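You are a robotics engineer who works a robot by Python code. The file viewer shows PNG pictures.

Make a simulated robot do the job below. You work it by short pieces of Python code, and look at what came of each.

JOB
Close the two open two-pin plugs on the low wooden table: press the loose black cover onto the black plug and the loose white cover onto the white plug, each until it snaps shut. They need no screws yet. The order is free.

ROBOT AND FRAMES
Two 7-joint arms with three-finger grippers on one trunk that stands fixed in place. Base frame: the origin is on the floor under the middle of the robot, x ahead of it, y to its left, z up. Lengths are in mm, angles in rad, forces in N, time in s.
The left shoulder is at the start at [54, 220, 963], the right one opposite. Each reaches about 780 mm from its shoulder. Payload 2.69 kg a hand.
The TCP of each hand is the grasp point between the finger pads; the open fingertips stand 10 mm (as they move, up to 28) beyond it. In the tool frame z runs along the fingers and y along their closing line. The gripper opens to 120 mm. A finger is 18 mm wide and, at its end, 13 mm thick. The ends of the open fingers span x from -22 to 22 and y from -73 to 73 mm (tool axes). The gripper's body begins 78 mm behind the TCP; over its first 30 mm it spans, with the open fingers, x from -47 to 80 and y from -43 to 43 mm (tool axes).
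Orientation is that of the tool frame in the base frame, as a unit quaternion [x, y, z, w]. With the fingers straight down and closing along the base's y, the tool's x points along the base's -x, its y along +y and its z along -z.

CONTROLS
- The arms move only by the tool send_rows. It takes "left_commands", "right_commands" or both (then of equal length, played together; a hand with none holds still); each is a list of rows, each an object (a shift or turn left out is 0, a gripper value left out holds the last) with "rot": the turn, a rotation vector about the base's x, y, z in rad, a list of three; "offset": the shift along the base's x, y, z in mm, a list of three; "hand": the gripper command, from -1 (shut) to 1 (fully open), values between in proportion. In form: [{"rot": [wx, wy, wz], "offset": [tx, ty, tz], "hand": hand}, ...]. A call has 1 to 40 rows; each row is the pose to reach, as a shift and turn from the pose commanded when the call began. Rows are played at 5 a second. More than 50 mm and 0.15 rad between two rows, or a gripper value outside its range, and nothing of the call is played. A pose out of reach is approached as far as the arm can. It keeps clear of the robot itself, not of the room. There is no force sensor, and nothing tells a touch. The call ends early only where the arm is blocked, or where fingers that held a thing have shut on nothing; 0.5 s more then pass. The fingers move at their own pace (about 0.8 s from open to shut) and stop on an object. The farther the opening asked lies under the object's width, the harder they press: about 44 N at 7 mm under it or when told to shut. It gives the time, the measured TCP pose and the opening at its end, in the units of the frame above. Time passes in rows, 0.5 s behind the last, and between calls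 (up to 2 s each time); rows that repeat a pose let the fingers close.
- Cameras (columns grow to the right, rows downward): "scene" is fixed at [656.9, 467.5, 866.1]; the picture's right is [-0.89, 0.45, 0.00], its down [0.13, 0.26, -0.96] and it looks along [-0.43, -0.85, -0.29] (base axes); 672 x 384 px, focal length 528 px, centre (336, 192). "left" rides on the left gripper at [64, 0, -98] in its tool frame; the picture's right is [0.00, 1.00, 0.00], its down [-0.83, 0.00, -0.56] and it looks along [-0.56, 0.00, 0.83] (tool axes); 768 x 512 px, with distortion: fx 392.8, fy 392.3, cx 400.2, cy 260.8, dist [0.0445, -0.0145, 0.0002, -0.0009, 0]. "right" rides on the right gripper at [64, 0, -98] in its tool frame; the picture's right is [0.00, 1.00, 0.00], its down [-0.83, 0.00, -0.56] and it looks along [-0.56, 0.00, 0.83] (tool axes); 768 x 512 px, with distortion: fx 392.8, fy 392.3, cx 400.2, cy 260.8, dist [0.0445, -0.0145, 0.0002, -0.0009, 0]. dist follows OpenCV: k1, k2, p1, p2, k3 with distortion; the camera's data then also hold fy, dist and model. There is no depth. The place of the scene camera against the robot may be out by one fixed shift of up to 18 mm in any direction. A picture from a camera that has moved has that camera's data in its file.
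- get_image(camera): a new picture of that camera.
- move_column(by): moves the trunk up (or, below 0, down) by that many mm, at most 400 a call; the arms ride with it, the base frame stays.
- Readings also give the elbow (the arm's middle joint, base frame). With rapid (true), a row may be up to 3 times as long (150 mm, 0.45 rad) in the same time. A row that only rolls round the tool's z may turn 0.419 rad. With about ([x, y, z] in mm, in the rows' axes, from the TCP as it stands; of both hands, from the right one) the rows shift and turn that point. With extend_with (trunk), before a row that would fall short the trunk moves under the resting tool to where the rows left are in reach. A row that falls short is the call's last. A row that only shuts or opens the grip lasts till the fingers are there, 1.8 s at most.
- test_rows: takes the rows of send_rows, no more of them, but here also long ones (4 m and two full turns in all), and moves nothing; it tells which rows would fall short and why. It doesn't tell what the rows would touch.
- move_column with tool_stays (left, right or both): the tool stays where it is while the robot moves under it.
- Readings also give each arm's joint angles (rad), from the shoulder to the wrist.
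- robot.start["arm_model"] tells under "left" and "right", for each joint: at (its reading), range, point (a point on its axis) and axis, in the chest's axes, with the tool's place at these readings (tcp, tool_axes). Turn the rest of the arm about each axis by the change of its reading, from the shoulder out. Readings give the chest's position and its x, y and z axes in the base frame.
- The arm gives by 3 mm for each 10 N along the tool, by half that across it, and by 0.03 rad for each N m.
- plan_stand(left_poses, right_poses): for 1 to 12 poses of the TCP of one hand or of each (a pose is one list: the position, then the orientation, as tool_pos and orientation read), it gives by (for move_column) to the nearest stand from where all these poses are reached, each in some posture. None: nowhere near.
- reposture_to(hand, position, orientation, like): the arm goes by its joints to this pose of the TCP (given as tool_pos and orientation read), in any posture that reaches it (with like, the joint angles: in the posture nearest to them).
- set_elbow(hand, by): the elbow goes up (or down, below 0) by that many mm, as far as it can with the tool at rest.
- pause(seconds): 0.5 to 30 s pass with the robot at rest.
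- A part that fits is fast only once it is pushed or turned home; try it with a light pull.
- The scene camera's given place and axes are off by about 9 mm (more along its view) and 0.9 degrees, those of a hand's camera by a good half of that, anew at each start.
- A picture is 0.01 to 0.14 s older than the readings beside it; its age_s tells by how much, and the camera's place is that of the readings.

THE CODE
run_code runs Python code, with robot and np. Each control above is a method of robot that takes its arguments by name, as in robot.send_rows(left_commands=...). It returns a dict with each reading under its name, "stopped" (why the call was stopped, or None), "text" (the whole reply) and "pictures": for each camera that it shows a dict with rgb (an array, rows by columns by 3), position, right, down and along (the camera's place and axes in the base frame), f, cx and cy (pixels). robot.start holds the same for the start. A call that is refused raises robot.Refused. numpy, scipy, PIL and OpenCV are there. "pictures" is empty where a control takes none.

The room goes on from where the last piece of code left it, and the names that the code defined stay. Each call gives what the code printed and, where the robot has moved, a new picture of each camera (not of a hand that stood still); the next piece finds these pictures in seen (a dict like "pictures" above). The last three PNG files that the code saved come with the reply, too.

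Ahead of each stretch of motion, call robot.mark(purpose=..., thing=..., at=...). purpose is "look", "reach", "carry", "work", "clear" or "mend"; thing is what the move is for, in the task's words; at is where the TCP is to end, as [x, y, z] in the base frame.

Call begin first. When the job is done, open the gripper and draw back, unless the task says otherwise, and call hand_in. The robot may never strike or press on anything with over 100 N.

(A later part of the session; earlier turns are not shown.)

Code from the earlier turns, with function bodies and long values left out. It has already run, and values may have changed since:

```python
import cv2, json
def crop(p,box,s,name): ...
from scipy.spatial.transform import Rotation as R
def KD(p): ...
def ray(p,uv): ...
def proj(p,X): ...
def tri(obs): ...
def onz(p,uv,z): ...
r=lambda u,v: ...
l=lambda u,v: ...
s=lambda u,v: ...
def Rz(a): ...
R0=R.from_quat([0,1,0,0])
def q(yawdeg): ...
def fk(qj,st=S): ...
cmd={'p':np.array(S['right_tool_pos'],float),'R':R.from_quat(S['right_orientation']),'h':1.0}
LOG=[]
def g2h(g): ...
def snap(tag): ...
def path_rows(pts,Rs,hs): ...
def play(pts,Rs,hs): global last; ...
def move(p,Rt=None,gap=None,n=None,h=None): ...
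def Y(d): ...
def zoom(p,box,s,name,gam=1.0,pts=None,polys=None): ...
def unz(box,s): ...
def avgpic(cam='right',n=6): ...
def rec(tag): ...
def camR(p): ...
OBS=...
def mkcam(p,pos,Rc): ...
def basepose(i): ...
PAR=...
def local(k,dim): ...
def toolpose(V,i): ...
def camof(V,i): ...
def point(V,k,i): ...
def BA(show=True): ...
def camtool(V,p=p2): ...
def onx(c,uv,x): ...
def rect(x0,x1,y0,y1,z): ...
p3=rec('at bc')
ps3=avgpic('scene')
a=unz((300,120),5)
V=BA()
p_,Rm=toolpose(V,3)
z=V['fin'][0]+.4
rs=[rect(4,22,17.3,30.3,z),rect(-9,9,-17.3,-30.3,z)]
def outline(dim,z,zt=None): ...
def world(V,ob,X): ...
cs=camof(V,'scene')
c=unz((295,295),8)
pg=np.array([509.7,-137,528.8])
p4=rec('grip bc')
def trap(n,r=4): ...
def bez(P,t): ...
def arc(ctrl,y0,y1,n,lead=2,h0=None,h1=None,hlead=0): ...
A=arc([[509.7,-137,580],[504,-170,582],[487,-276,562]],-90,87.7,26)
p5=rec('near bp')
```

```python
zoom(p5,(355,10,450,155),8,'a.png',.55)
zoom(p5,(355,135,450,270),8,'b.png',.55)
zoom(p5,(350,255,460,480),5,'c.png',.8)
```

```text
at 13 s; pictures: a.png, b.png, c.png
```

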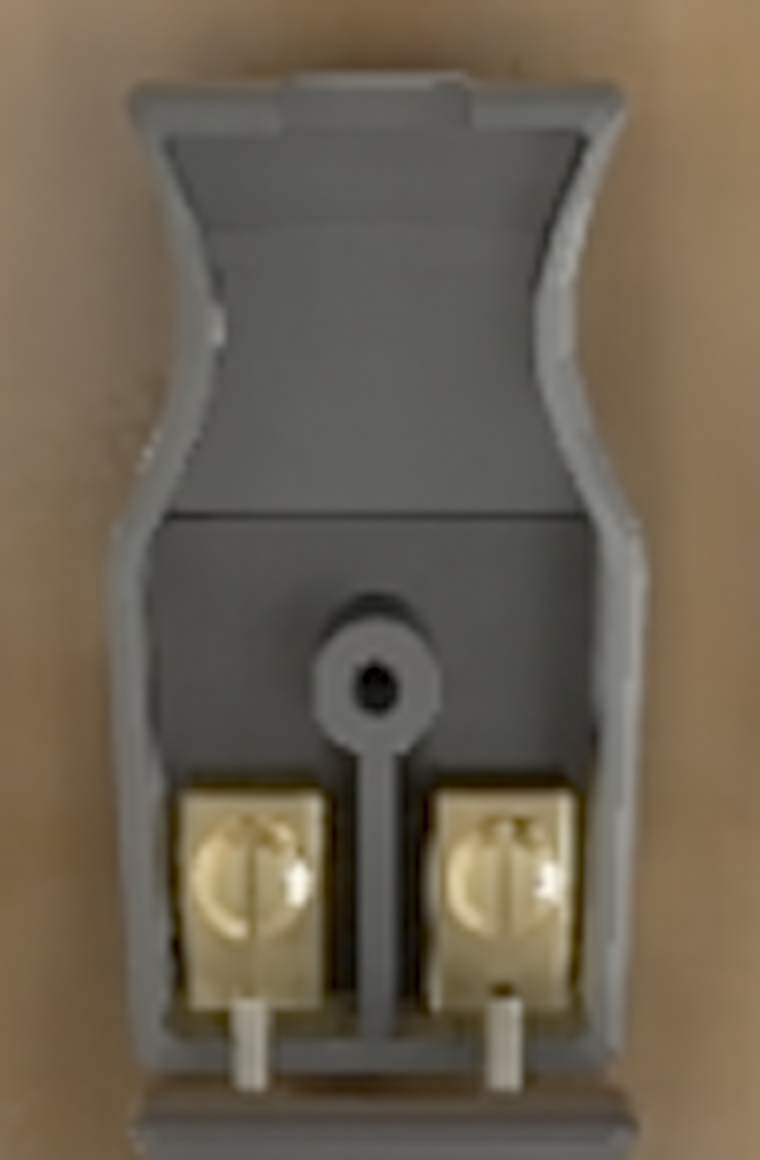

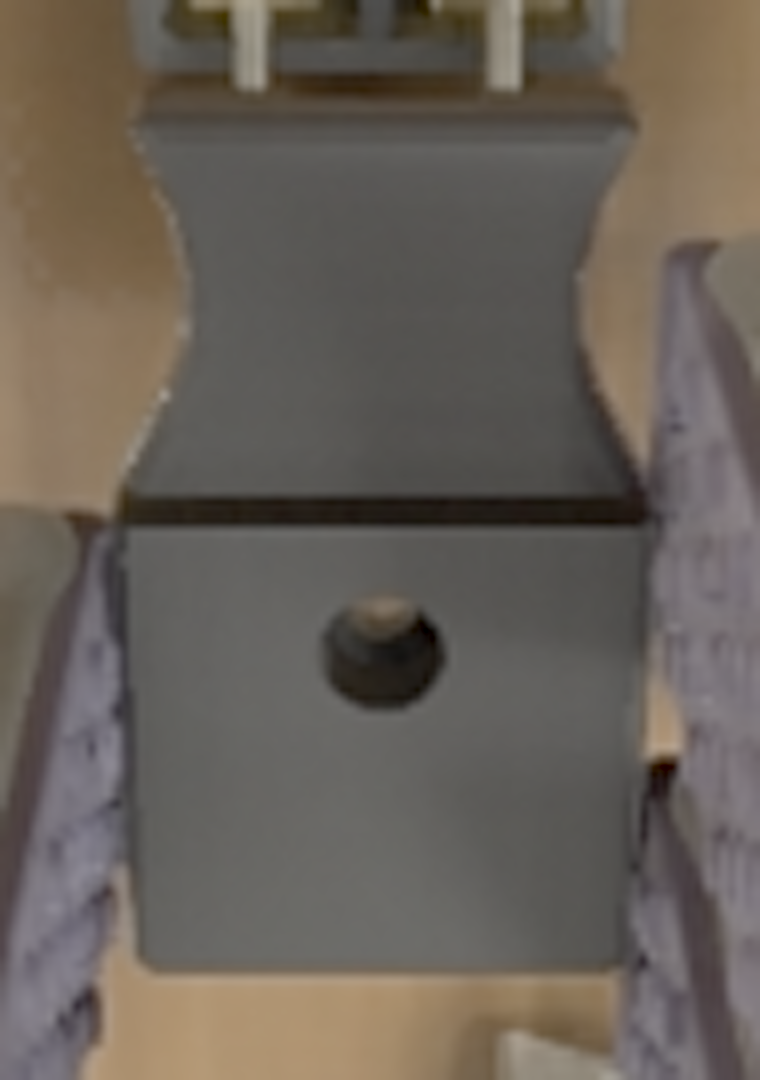

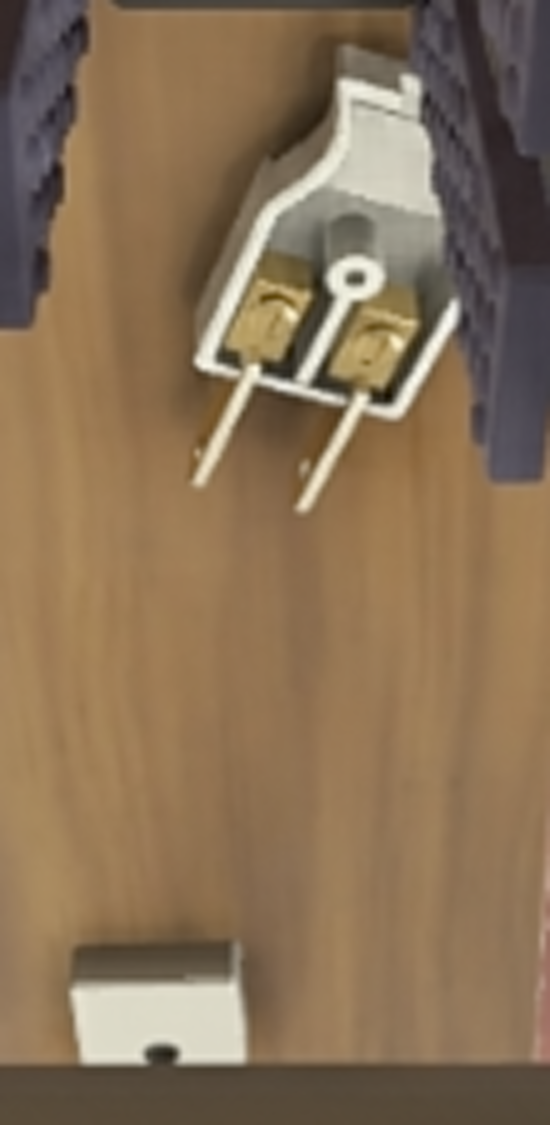

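```python
a=unz((355,10),8);b=unz((355,135),8);c=unz((350,255),5)
OBS[5]={'bp_boss':a(376,688),'bp_FR':a(131,1074),'bp_FL':a(624,1074),'bp_TR':a(124,93),'bp_TL':a(630,90),
 'hc_hole':b(383,654),'hc_FR':b(136,972),'hc_FL':b(632,972),'hc_SR':b(112,526),'hc_SL':b(656,526),'hc_TR':b(129,124),'hc_TL':b(640,124),'hc_TRb':b(140,91),'hc_TLb':b(628,91),
 'wp_boss':c(355,277),'wp_FR':c(191,366),'wp_FL':c(402,421),'wp_TR':c(336,78),'wp_TRb':c(338,43),'wc_hole':c(161,1054),'wc_FL':c(69,982),'wc_FR':c(244,980),'wc_FLb':c(73,945),'wc_FRb':c(243,942)}
del OBS[5]['wp_TRb']
PAR['hc']=([4.3,0,32.8,0,0,0],[3,3,1.5,.01,.01,.03])
V=BA()
def seat(V,held,plug):
    h=V[held];Rh=R.from_rotvec(h[3:])*R0
    o=V[plug];Rp=Rz(o[2]);Pp=np.array([o[0],o[1],V['zt'][0]+V['dim'][5]])
    Rt=Rp*Rh.inv();return Pp-Rt.apply(h[:3]),Rt
ps_,Rs_=seat(V,'hc','bp');print(ps_,(Rs_*R0.inv()).as_euler('ZYX',degrees=True))
pp,Rr=toolpose(V,5);print(pp-cmd['p'],(Rr*cmd['R'].inv()).as_rotvec()*1000)
```

```text
0 rms 0.35 {}
1 rms 0.39 {}
2 rms 0.35 {'T2_f0': [-1.0, 0.1]}
3 rms 0.37 {'wp_TL': [-1.4, -0.5]}
5 rms 0.4 {}
left rms 0.5 {'T2_f2': [-1.1, -0.6]}
scene rms 0.41 {}
he [ 7.713 -1.143 -5.456 -0.002 -0.003  0.   ] +- [0.455 0.245 1.299 0.002 0.002 0.002]
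left [ 1.447 -0.423 -5.744 -0.001  0.003  0.003] +- [1.737 1.44  1.843 0.003 0.004 0.003]
scene [-10.975   2.221  -8.301  -0.005   0.009  -0.005] +- [3.702 3.518 4.851 0.005 0.006 0.004]
bc [ 509.755 -132.744   -1.57 ] +- [0.286 0.359 0.003]
wc [509.797 -52.574  -1.597] +- [0.426 0.549 0.014]
bp [ 484.588 -315.056    1.531] +- [0.352 0.338 0.004]
wp [ 478.726 -207.172    1.194] +- [0.259 0.264 0.004]
zt [496.956] +- [1.332]
dim [17.952 12.298  6.367 23.816 10.805  8.765  6.347  4.064] +- [0.089 0.061 0.101 0.102 0.061 0.198 0.194 0.294]
fin [ 29.945   9.265  21.701 -20.152  34.893  10.441] +- [1.437 0.204 0.223 1.403 0.273 0.498]
hc [ 4.23  -0.009 32.55  -0.001  0.002 -0.001] +- [0.408 0.125 1.239 0.009 0.009 0.005]
v0 [-0.096  0.069  0.165 -0.     0.     0.   ] +- [0.382 0.376 0.402 0.002 0.002 0.001]
v1 [ 0.242 -0.401 -0.177  0.001 -0.001 -0.   ] +- [0.314 0.324 0.311 0.002 0.002 0.001]
v2 [-0.15   0.332 -0.307  0.002 -0.001 -0.   ] +- [0.281 0.295 0.312 0.001 0.002 0.001]
v3 [ 0.211  0.06   0.74  -0.001  0.    -0.001] +- [0.282 0.309 0.325 0.002 0.002 0.001]
v5 [-0.222 -0.055 -0.28   0.002 -0.     0.001] +- [0.33  0.386 0.31  0.002 0.002 0.001]
[ 484.7  -310.9   538.28] [87.7  -0.13 -0.09]
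[-1.08  0.69  0.08] [-1.65 -1.18 -0.99]
at 13 s; pictures: none, as the robot has not moved
```

```python
A=arc([[485.3,-311.3,558],[485.3,-311.3,544.5]],87.7,87.7,6,lead=0)
o=play(*A)
p6=rec('over bp')
zoom(p6,(355,115,450,270),7,'a.png',.55)
zoom(p6,(350,255,460,480),5,'c.png',.8)
```

```text
stopped None t 14.9 pos [485.5, -311.5, 545.0] cmd [ 485.3 -311.3  544.5] roterr(mrad) [-2.83  0.06 -5.11] gap 25.0
view 6
at 15 s; pictures: scene, right, a.png, c.png
```

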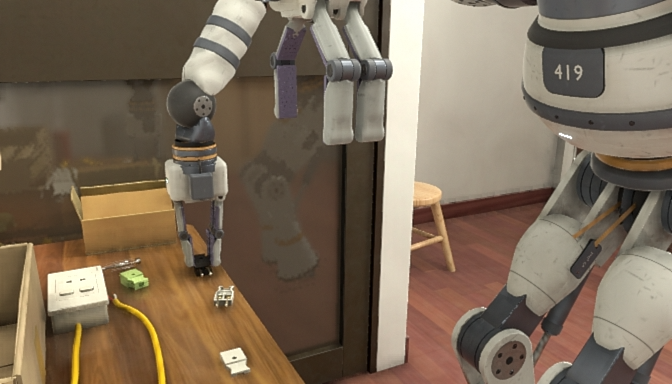

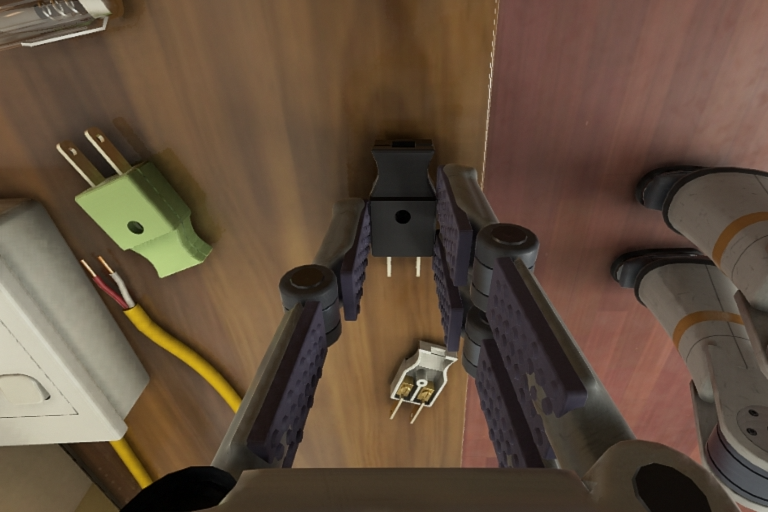

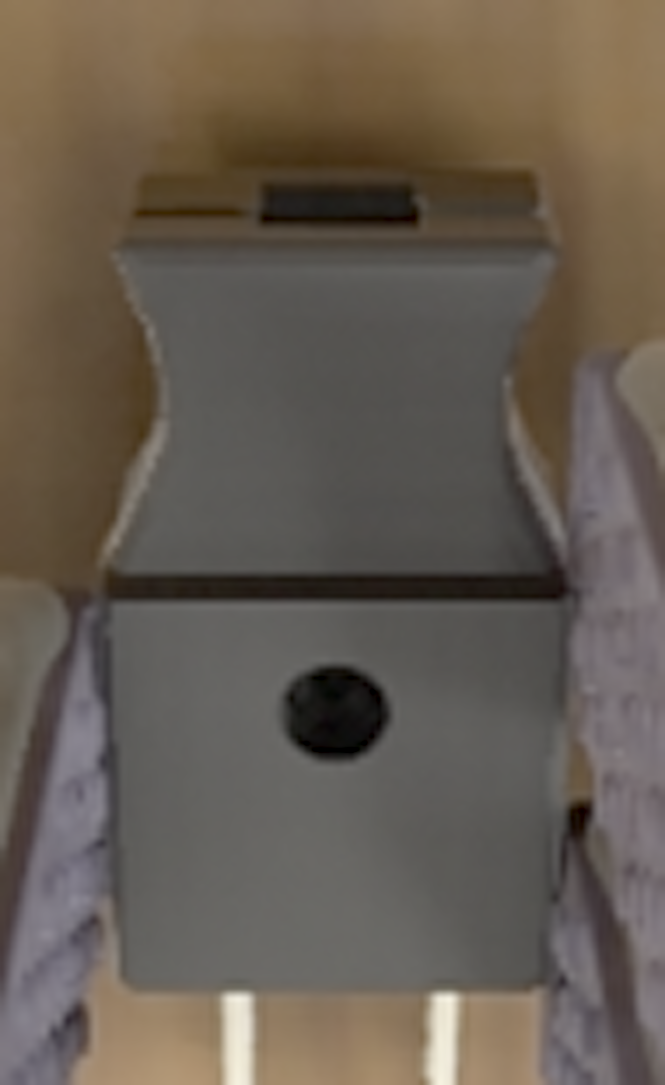

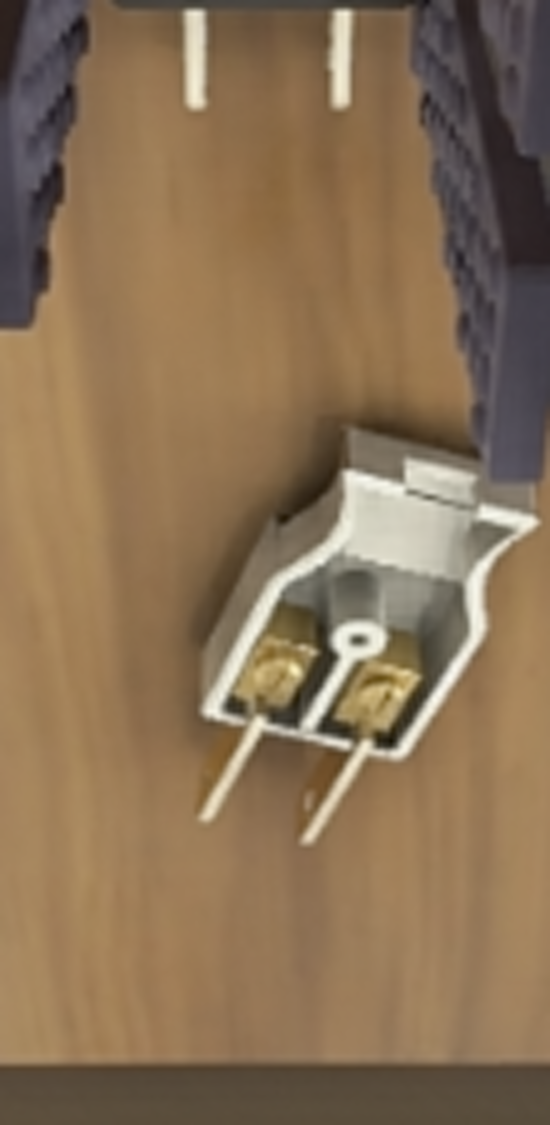

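```python
a=unz((355,115),7);c=unz((350,255),5)
OBS[6]={k:v for k,v in OBS[5].items() if k.startswith('hc')}
OBS[6].update({'bp_TR':a(131,210),'bp_TL':a(547,207),'wp_boss':c(358,639),'wp_FR':c(198,719),'wp_FL':c(406,762),'wp_TR':c(341,466),'wp_TL':c(542,517)})
V=BA()
c6=camof(V,6)
def heldpts(V,held,i,X):
    p,Rm=toolpose(V,i);o=V[held];return p+Rm.apply(o[:3]+(R.from_rotvec(o[3:])*R0).apply(X))
def offs(V,held,plug,i):
    X=heldpts(V,held,i,np.array([[0,0,0],[18,0,0],[-24,0,0.]]))
    o=V[plug];return Rz(-o[2]).apply(X-[o[0],o[1],V['zt'][0]+V['dim'][5]])-np.array([[0,0,0],[18,0,0],[-24,0,0.]])
print(offs(V,'hc','bp',6))
zoom(p6,(365,130,440,165),16,'a.png',.55)
zoom(p6,(365,130,440,165),16,'b.png',.55,polys=[proj(c6,world(V,'bp',outline(V['dim'],V['dim'][5]))),proj(c6,heldpts(V,'hc',6,outline(V['dim'],0)))])
ps6=avgpic('scene');zoom(ps6,(175,240,235,290),16,'c.png',.55)
```

```text
0 rms 0.34 {}
1 rms 0.4 {}
2 rms 0.36 {'T2_f0': [-1.1, 0.1]}
3 rms 0.37 {'wp_TL': [-1.4, -0.4]}
5 rms 0.4 {}
6 rms 0.39 {'wp_TL': [-1.0, 0.3]}
left rms 0.53 {'T2_f2': [-1.1, -0.6]}
scene rms 0.41 {}
he [ 7.699 -1.244 -5.464 -0.003 -0.003 -0.001] +- [0.43  0.236 1.278 0.002 0.001 0.002]
left [ 1.439 -0.5   -5.863 -0.002  0.003  0.003] +- [1.734 1.429 1.828 0.003 0.004 0.003]
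scene [-11.646   2.069  -8.244  -0.005   0.009  -0.004] +- [3.666 3.496 4.833 0.005 0.006 0.004]
bc [ 509.807 -132.674   -1.569] +- [0.28  0.341 0.003]
wc [509.777 -52.52   -1.596] +- [0.424 0.53  0.014]
bp [ 484.836 -314.814    1.533] +- [0.285 0.294 0.004]
wp [ 478.883 -207.057    1.195] +- [0.227 0.235 0.004]
zt [497.164] +- [1.303]
dim [17.919 12.29   6.373 23.828 10.794  8.79   6.406  4.105] +- [0.085 0.057 0.091 0.096 0.055 0.195 0.187 0.266]
fin [ 29.872   9.264  21.709 -20.306  34.831  10.511] +- [1.405 0.203 0.22  1.383 0.268 0.486]
hc [ 4.216  0.037 32.545 -0.003  0.003 -0.002] +- [0.352 0.113 1.232 0.008 0.008 0.004]
v0 [ 0.06   0.103  0.114 -0.    -0.     0.   ] +- [0.376 0.369 0.4   0.002 0.002 0.001]
v1 [ 0.353 -0.389 -0.184  0.001 -0.001 -0.   ] +- [0.309 0.319 0.307 0.002 0.002 0.001]
v2 [-0.142  0.383 -0.222  0.002 -0.001 -0.   ] +- [0.278 0.293 0.303 0.001 0.002 0.001]
v3 [ 0.225  0.108  0.844 -0.001  0.    -0.001] +- [0.279 0.307 0.313 0.002 0.002 0.001]
v5 [ 0.026  0.157 -0.242  0.002 -0.     0.001] +- [0.274 0.311 0.295 0.002 0.002 0.001]
v6 [-0.536 -0.356 -0.167 -0.001  0.001  0.001] +- [0.295 0.322 0.326 0.002 0.002 0.001]
[[-1.13 -0.29  5.88]
 [-1.13 -0.33  5.78]
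 [-1.13 -0.22  6.02]]
at 15 s; pictures: a.png, b.png, c.png
```

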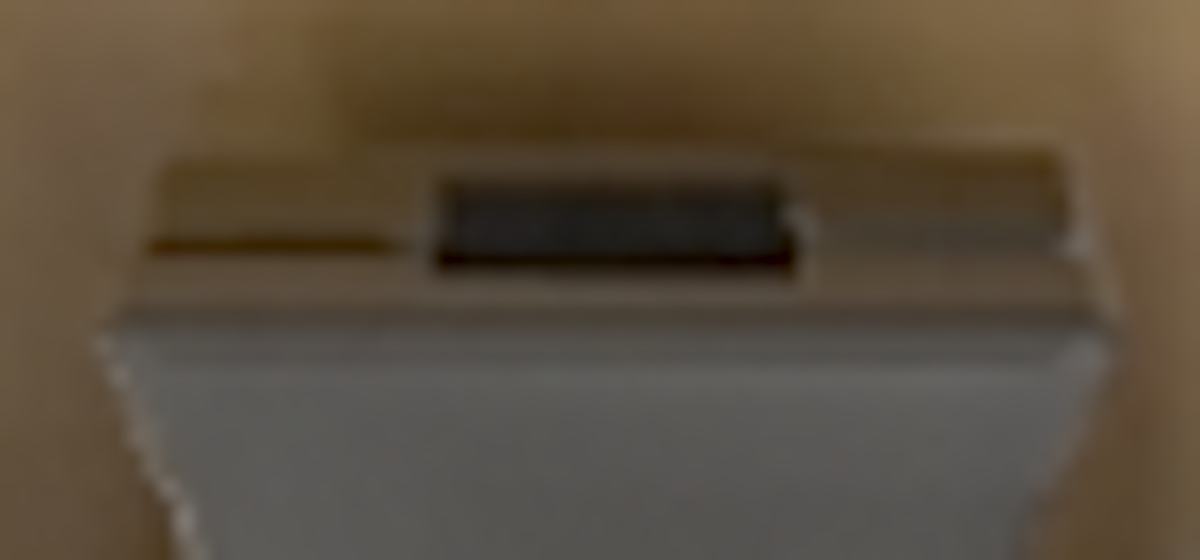

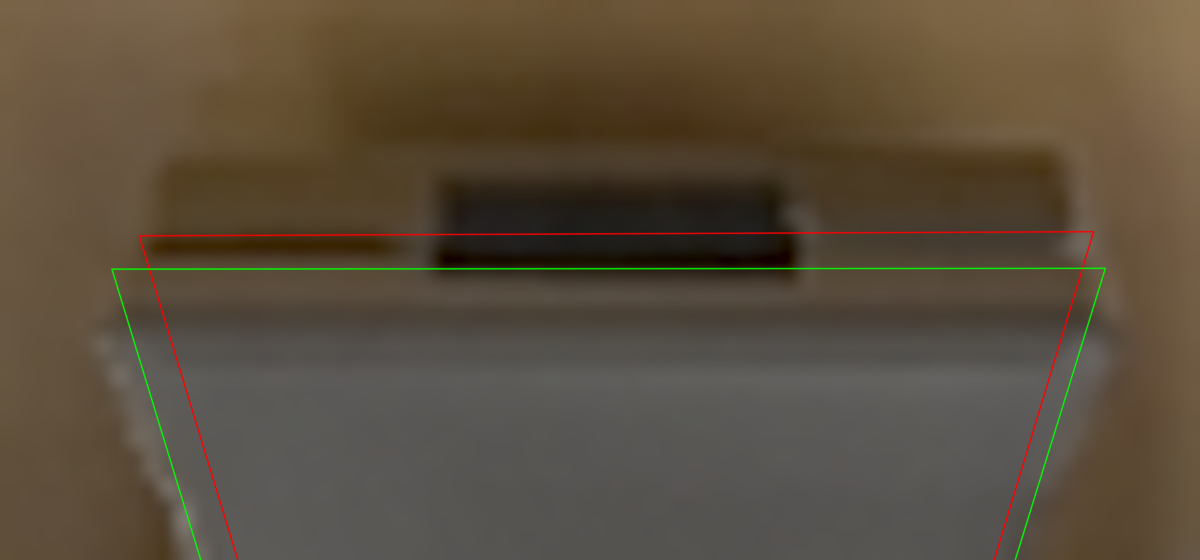

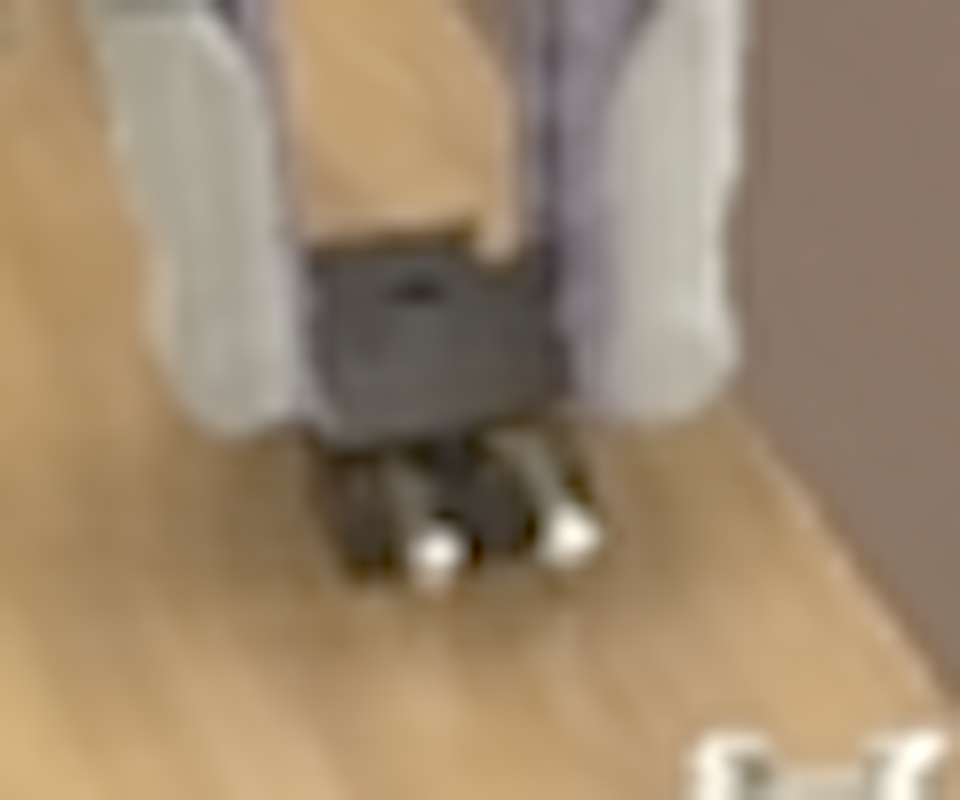

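```python
pt=np.array([485.05,-310.05,538.8])
o=play([pt+[0.05,-.2,4.2],pt+[0,0,2.4],pt+[0,0,.9],pt],[Y(87.85)]*4,[cmd['h']]*4)
p7=rec('on bp')
zoom(p7,(355,125,450,290),6,'a.png',.55)
zoom(p7,(365,130,440,165),16,'b.png',.55)
ps7=avgpic('scene');zoom(ps7,(175,240,235,290),16,'c.png',.55)
```

```text
stopped None t 15.8 pos [482.9, -310.9, 539.8] cmd [ 485.05 -310.05  538.8 ] roterr(mrad) [-2.83  0.05  3.58] gap 25.0
view 7
at 16 s; pictures: scene, right, a.png, b.png, c.png
```

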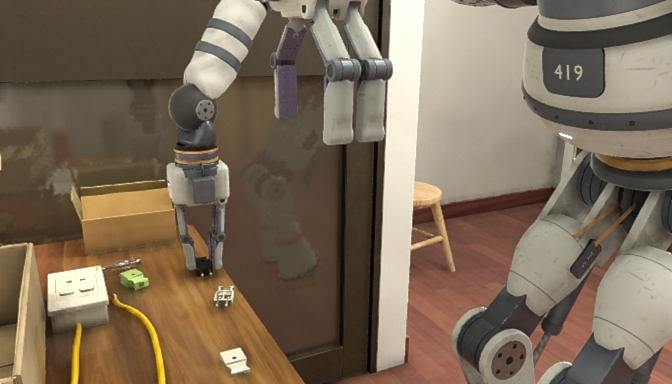

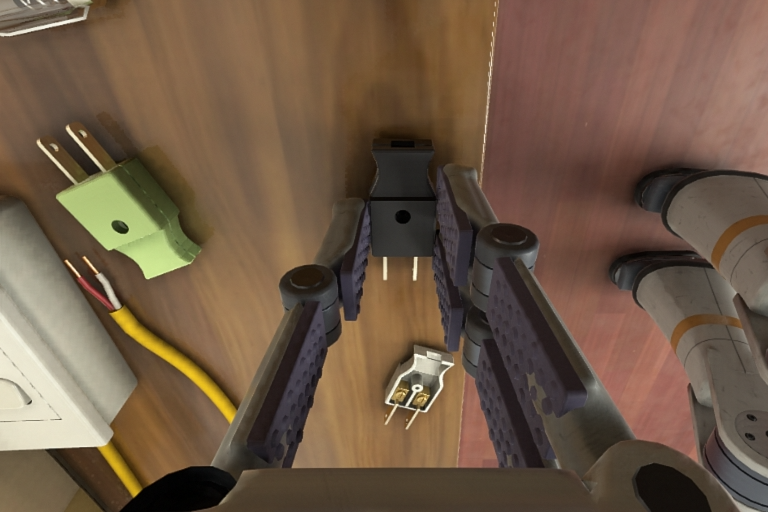

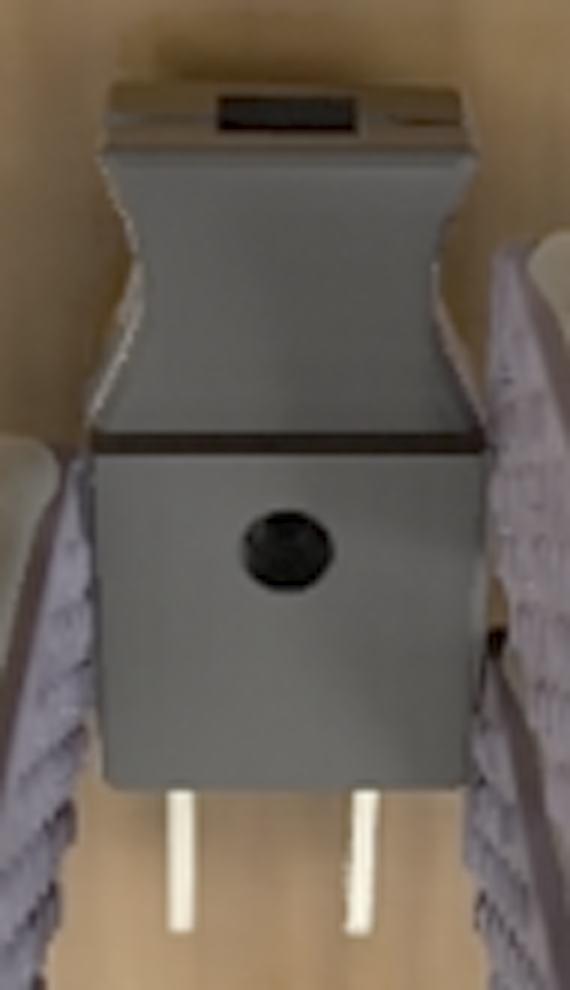

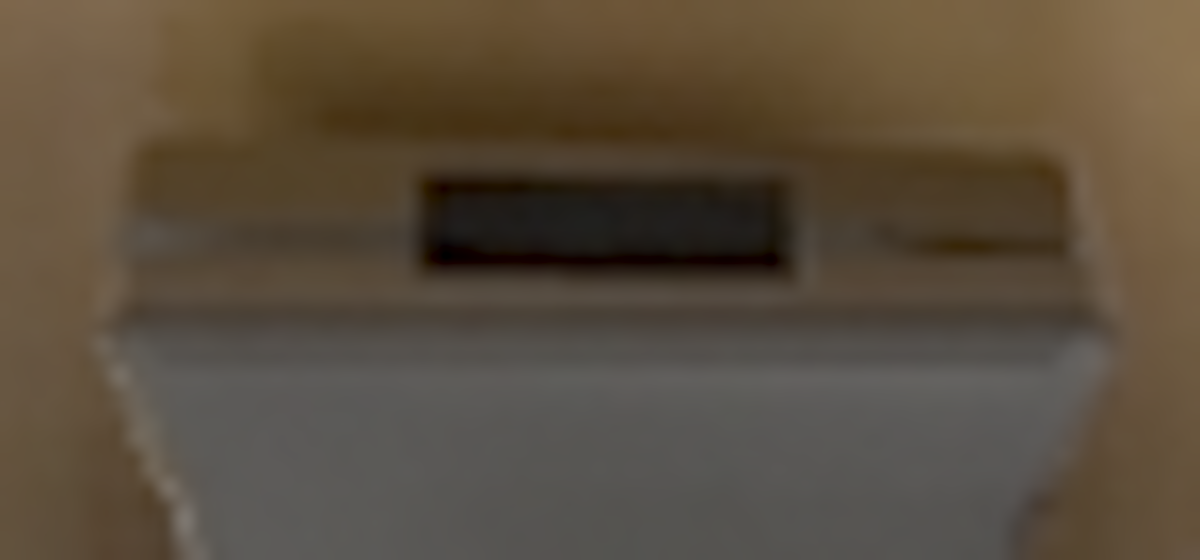

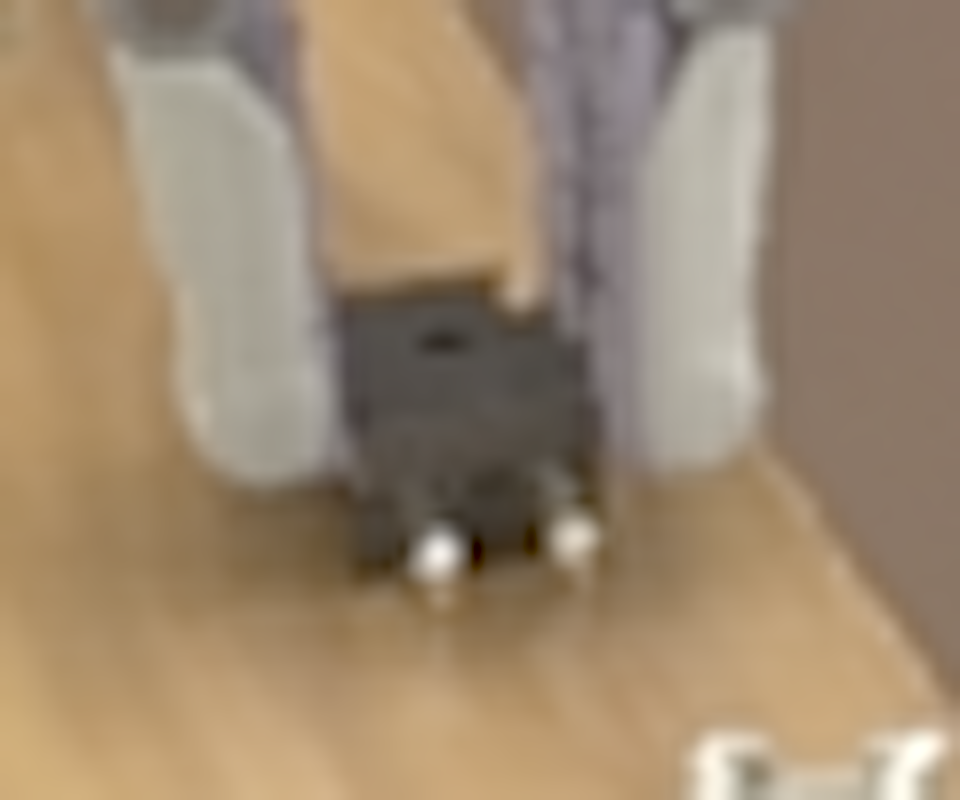

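```python
def track(pa,pb,uv,guess,w=9):
    A_=cv2.cvtColor(pa['rgb'].astype(np.float32),cv2.COLOR_RGB2GRAY);B_=cv2.cvtColor(pb['rgb'].astype(np.float32),cv2.COLOR_RGB2GRAY)
    T=cv2.getRectSubPix(A_,(2*w+1,2*w+1),tuple(map(float,uv)));T=(T-T.mean())/T.std()
    def f(x):
        P=cv2.getRectSubPix(B_,(2*w+1,2*w+1),tuple(map(float,x)));return ((P-P.mean())/P.std()-T).ravel()
    best=min((((f(np.array(guess)+[i,j]))**2).sum(),i,j) for i in range(-5,6) for j in range(-5,6))
    x=np.array(guess,float)+best[1:]
    for st in (.5,.25,.12,.06):
        for _ in range(2):
            b_=min(((f(x+[i*st,j*st])**2).sum(),i,j) for i in (-1,0,1) for j in (-1,0,1));x=x+np.array(b_[1:])*st
    return tuple(x)
OBS[7]={k:v for k,v in OBS[5].items() if k.startswith('hc')}
for k in ['wp_boss','wp_FR','wp_FL','wp_TR','wp_TL']:
    OBS[7][k]=track(p6,p7,OBS[6][k],np.array(OBS[6][k])+[-4.5,5],w=5)
b=unz((365,130),16)
OBS[7].update({'bp_TR':b(112,222),'bp_TL':b(1088,236)})
V=BA(False)
print(offs(V,'hc','bp',6));print(offs(V,'hc','bp',7))
for i in (5,6,7):
    pp,Rr=toolpose(V,i);cm=LOG[i]['cmd'];print(i,pp,pp-cm['p'],(Rr*cm['R'].inv()).as_rotvec()*1000,LOG[i]['o']['right_joint angles'])
print(track(p6,p7,OBS[5]['hc_hole'],OBS[5]['hc_hole']),OBS[5]['hc_hole'])
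```

```text
[[-1.1  -0.31  5.82]
 [-1.1  -0.32  5.7 ]
 [-1.1  -0.3   5.99]]
[[0.39 0.74 1.29]
 [0.39 0.99 1.16]
 [0.39 0.4  1.46]]
5 [ 485.87 -275.19  562.03] [-1.13  0.81  0.03] [-1.25 -1.28 -1.95] [2.265, 0.38, 0.326, 1.354, -0.787, -0.581, -1.133]
6 [ 484.94 -311.84  544.3 ] [-0.36 -0.54 -0.2 ] [-2.52  0.17 -3.53] [2.199, 0.457, 0.34, 1.274, -0.785, -0.59, -1.237]
7 [ 483.87 -310.3   539.77] [-1.18 -0.25  0.97] [-2.63 -0.65  8.28] [2.187, 0.45, 0.34, 1.272, -0.789, -0.579, -1.237]
(np.float64(402.4375), np.float64(216.3125)) (402.4375, 216.3125)
at 16 s; pictures: none, as the robot has not moved
```

```python
pt=np.array([485.8,-310.35,538.8])
o=play([pt],[Y(87.2)],[cmd['h']])
def addview(tag,prev,held,plug,keys,guess=(0,0)):
    p=rec(tag);i=len(LOG)-1;pp_=LOG[prev]['pic']
    OBS[i]={k:v for k,v in OBS[prev].items() if k.startswith(held)}
    for k in keys: OBS[i][k]=track(pp_,p,OBS[prev][k],np.array(OBS[prev][k])+guess,w=5)
    return p,i
WK=['wp_boss','wp_FR','wp_FL','wp_TR','wp_TL']
p8,i=addview('centred bp',7,'hc','bp',WK,(2,0))
n0=b(605,175); n1=np.array(track(p7,p8,(n0[0],n0[1]-2),(n0[0],n0[1]-2),w=4))
zoom(p8,(355,125,450,290),6,'a.png',.55)
zoom(p8,(365,130,440,165),16,'b.png',.55)
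V=BA(False);print(offs(V,'hc','bp',i))
```

```text
stopped None t 16.5 pos [485.5, -310.4, 538.2] cmd [ 485.8  -310.35  538.8 ] roterr(mrad) [ 0.    0.   -2.04] gap 25.0
view 8
[[ 1.2  -0.22 -0.53]
 [ 1.2  -0.29 -0.64]
 [ 1.2  -0.14 -0.4 ]]
at 17 s; pictures: scene, a.png, b.png
```

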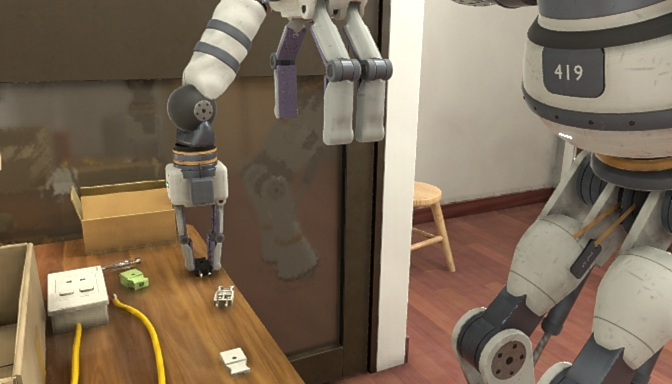

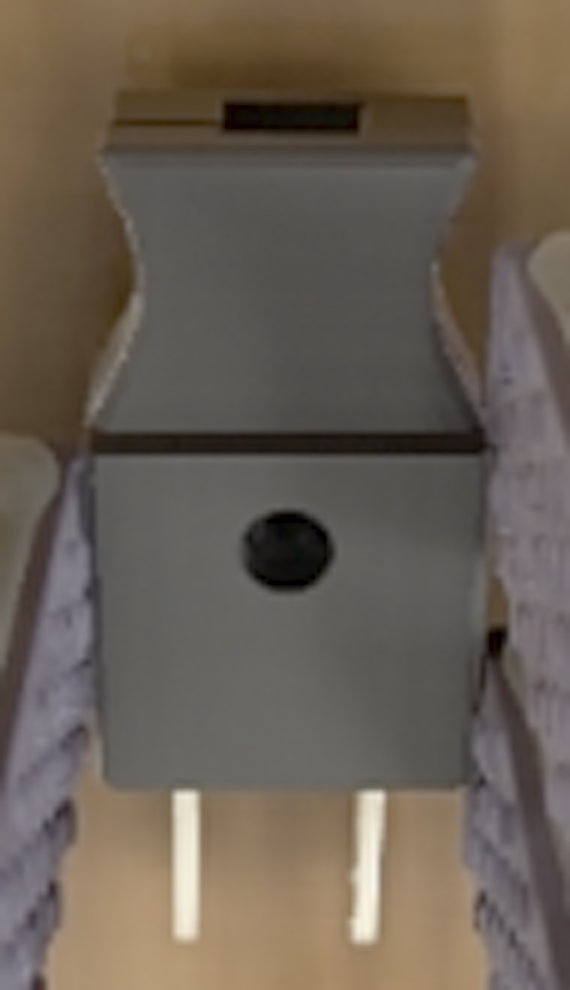

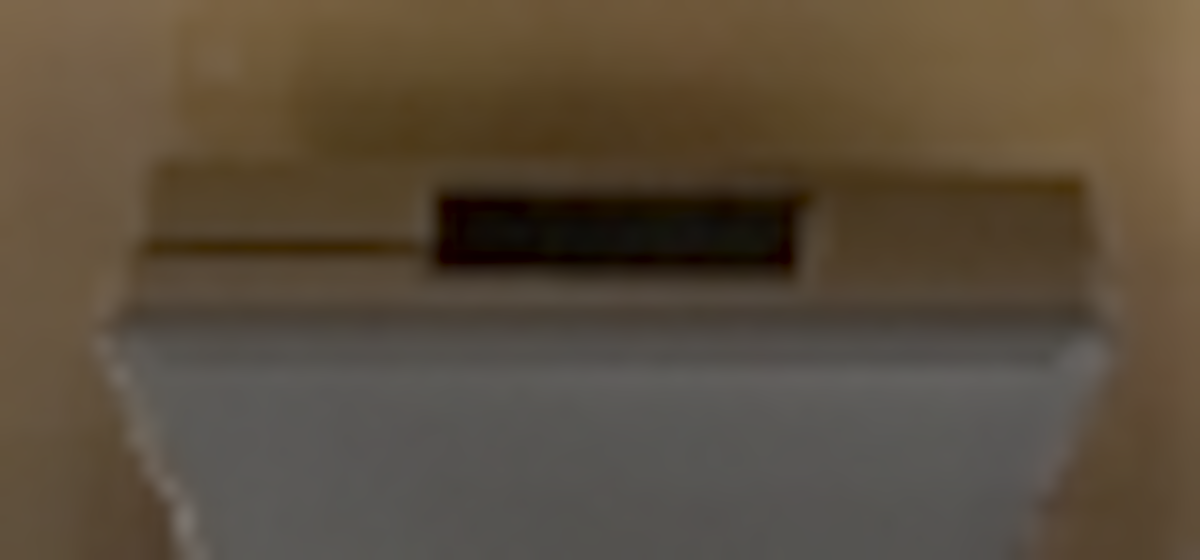

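```python
robot.mark(purpose='work',thing='black cover onto the black plug',at=[485.8,-310.35,538])
o=play([pt-[0,0,d] for d in (1.5,3.5,5.5,7.5,9.5)],[cmd['R']]*5,[cmd['h']]*5)
p9,i=addview('pressed bp',8,'hc','bp',WK,(0,1))
print(track(p8,p9,OBS[5]['hc_hole'],OBS[5]['hc_hole']),OBS[5]['hc_hole'])
zoom(p9,(355,125,450,290),6,'a.png',.55)
zoom(p9,(365,130,440,165),16,'b.png',.55)
ps9=avgpic('scene');zoom(ps9,(175,240,235,290),16,'c.png',.55)
```

```text
stopped None t 17.8 pos [485.8, -310.6, 537.7] cmd [ 485.8  -310.35  529.3 ] roterr(mrad) [-2.83  0.07 -2.04] gap 25.0
view 9
(np.float64(402.4375), np.float64(216.3125)) (402.4375, 216.3125)
at 18 s; pictures: scene, a.png, b.png, c.png
```

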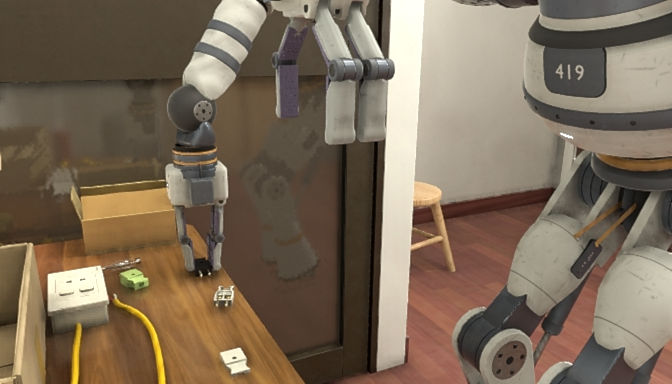

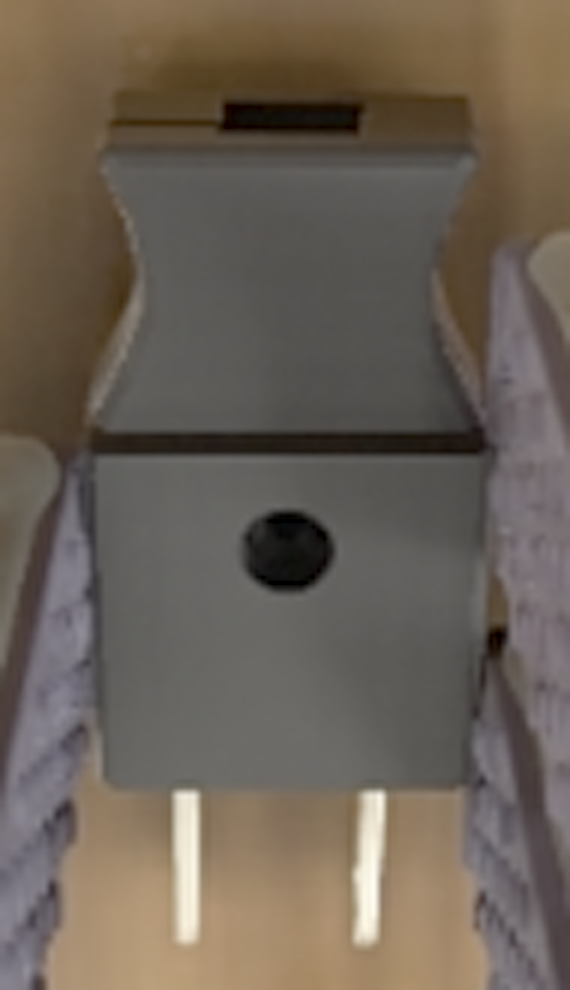

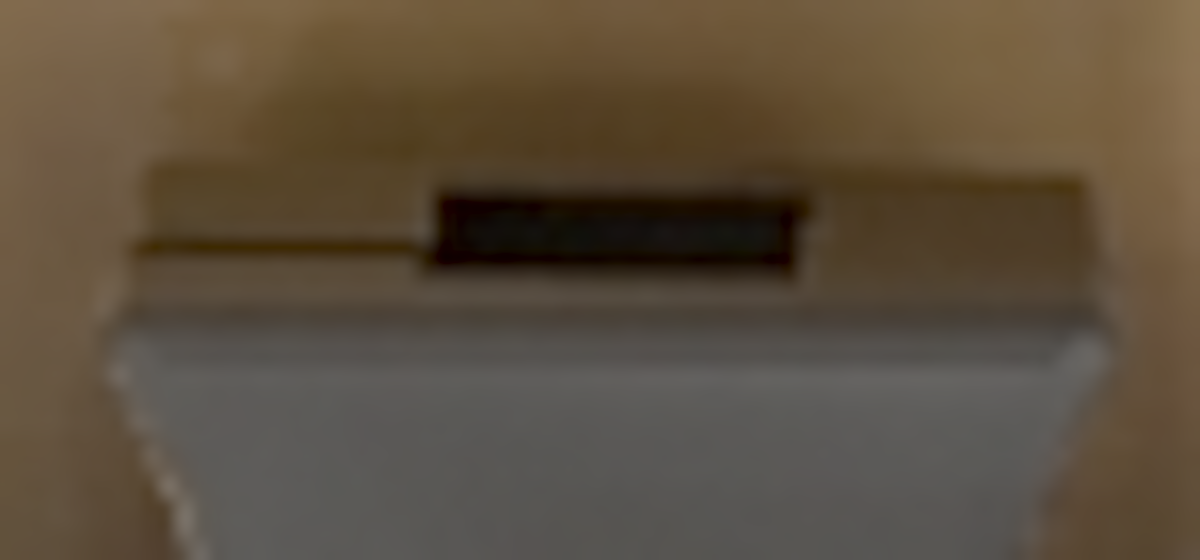

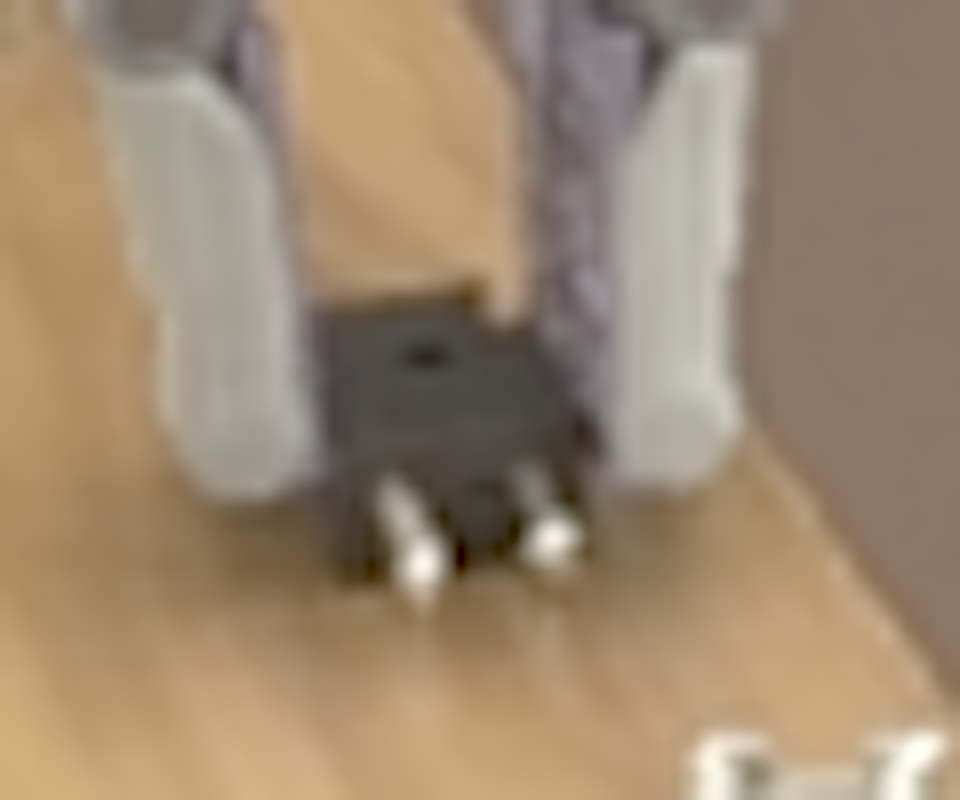

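```python
zs=[527.3,525.5,525.5,531,537,541,543.5]
o=play([np.array([pt[0],pt[1],z]) for z in zs],[cmd['R']]*len(zs),[cmd['h']]*len(zs))
p10,i=addview('pull bp',9,'hc','bp',WK,(1,-6))
print(track(p9,p10,OBS[5]['hc_hole'],OBS[5]['hc_hole']),OBS[5]['hc_hole'])
zoom(p10,(355,125,450,290),6,'a.png',.55)
zoom(p10,(365,130,440,165),16,'b.png',.55)
ps10=avgpic('scene');zoom(ps10,(175,240,235,290),16,'c.png',.55)
```

```text
stopped None t 19.6 pos [486.7, -310.3, 543.5] cmd [ 485.8  -310.35  543.5 ] roterr(mrad) [ 1.38 -1.45 -2.04] gap 25.0
view 10
(np.float64(402.3775), np.float64(216.3125)) (402.4375, 216.3125)
at 20 s; pictures: scene, right, a.png, b.png, c.png
```

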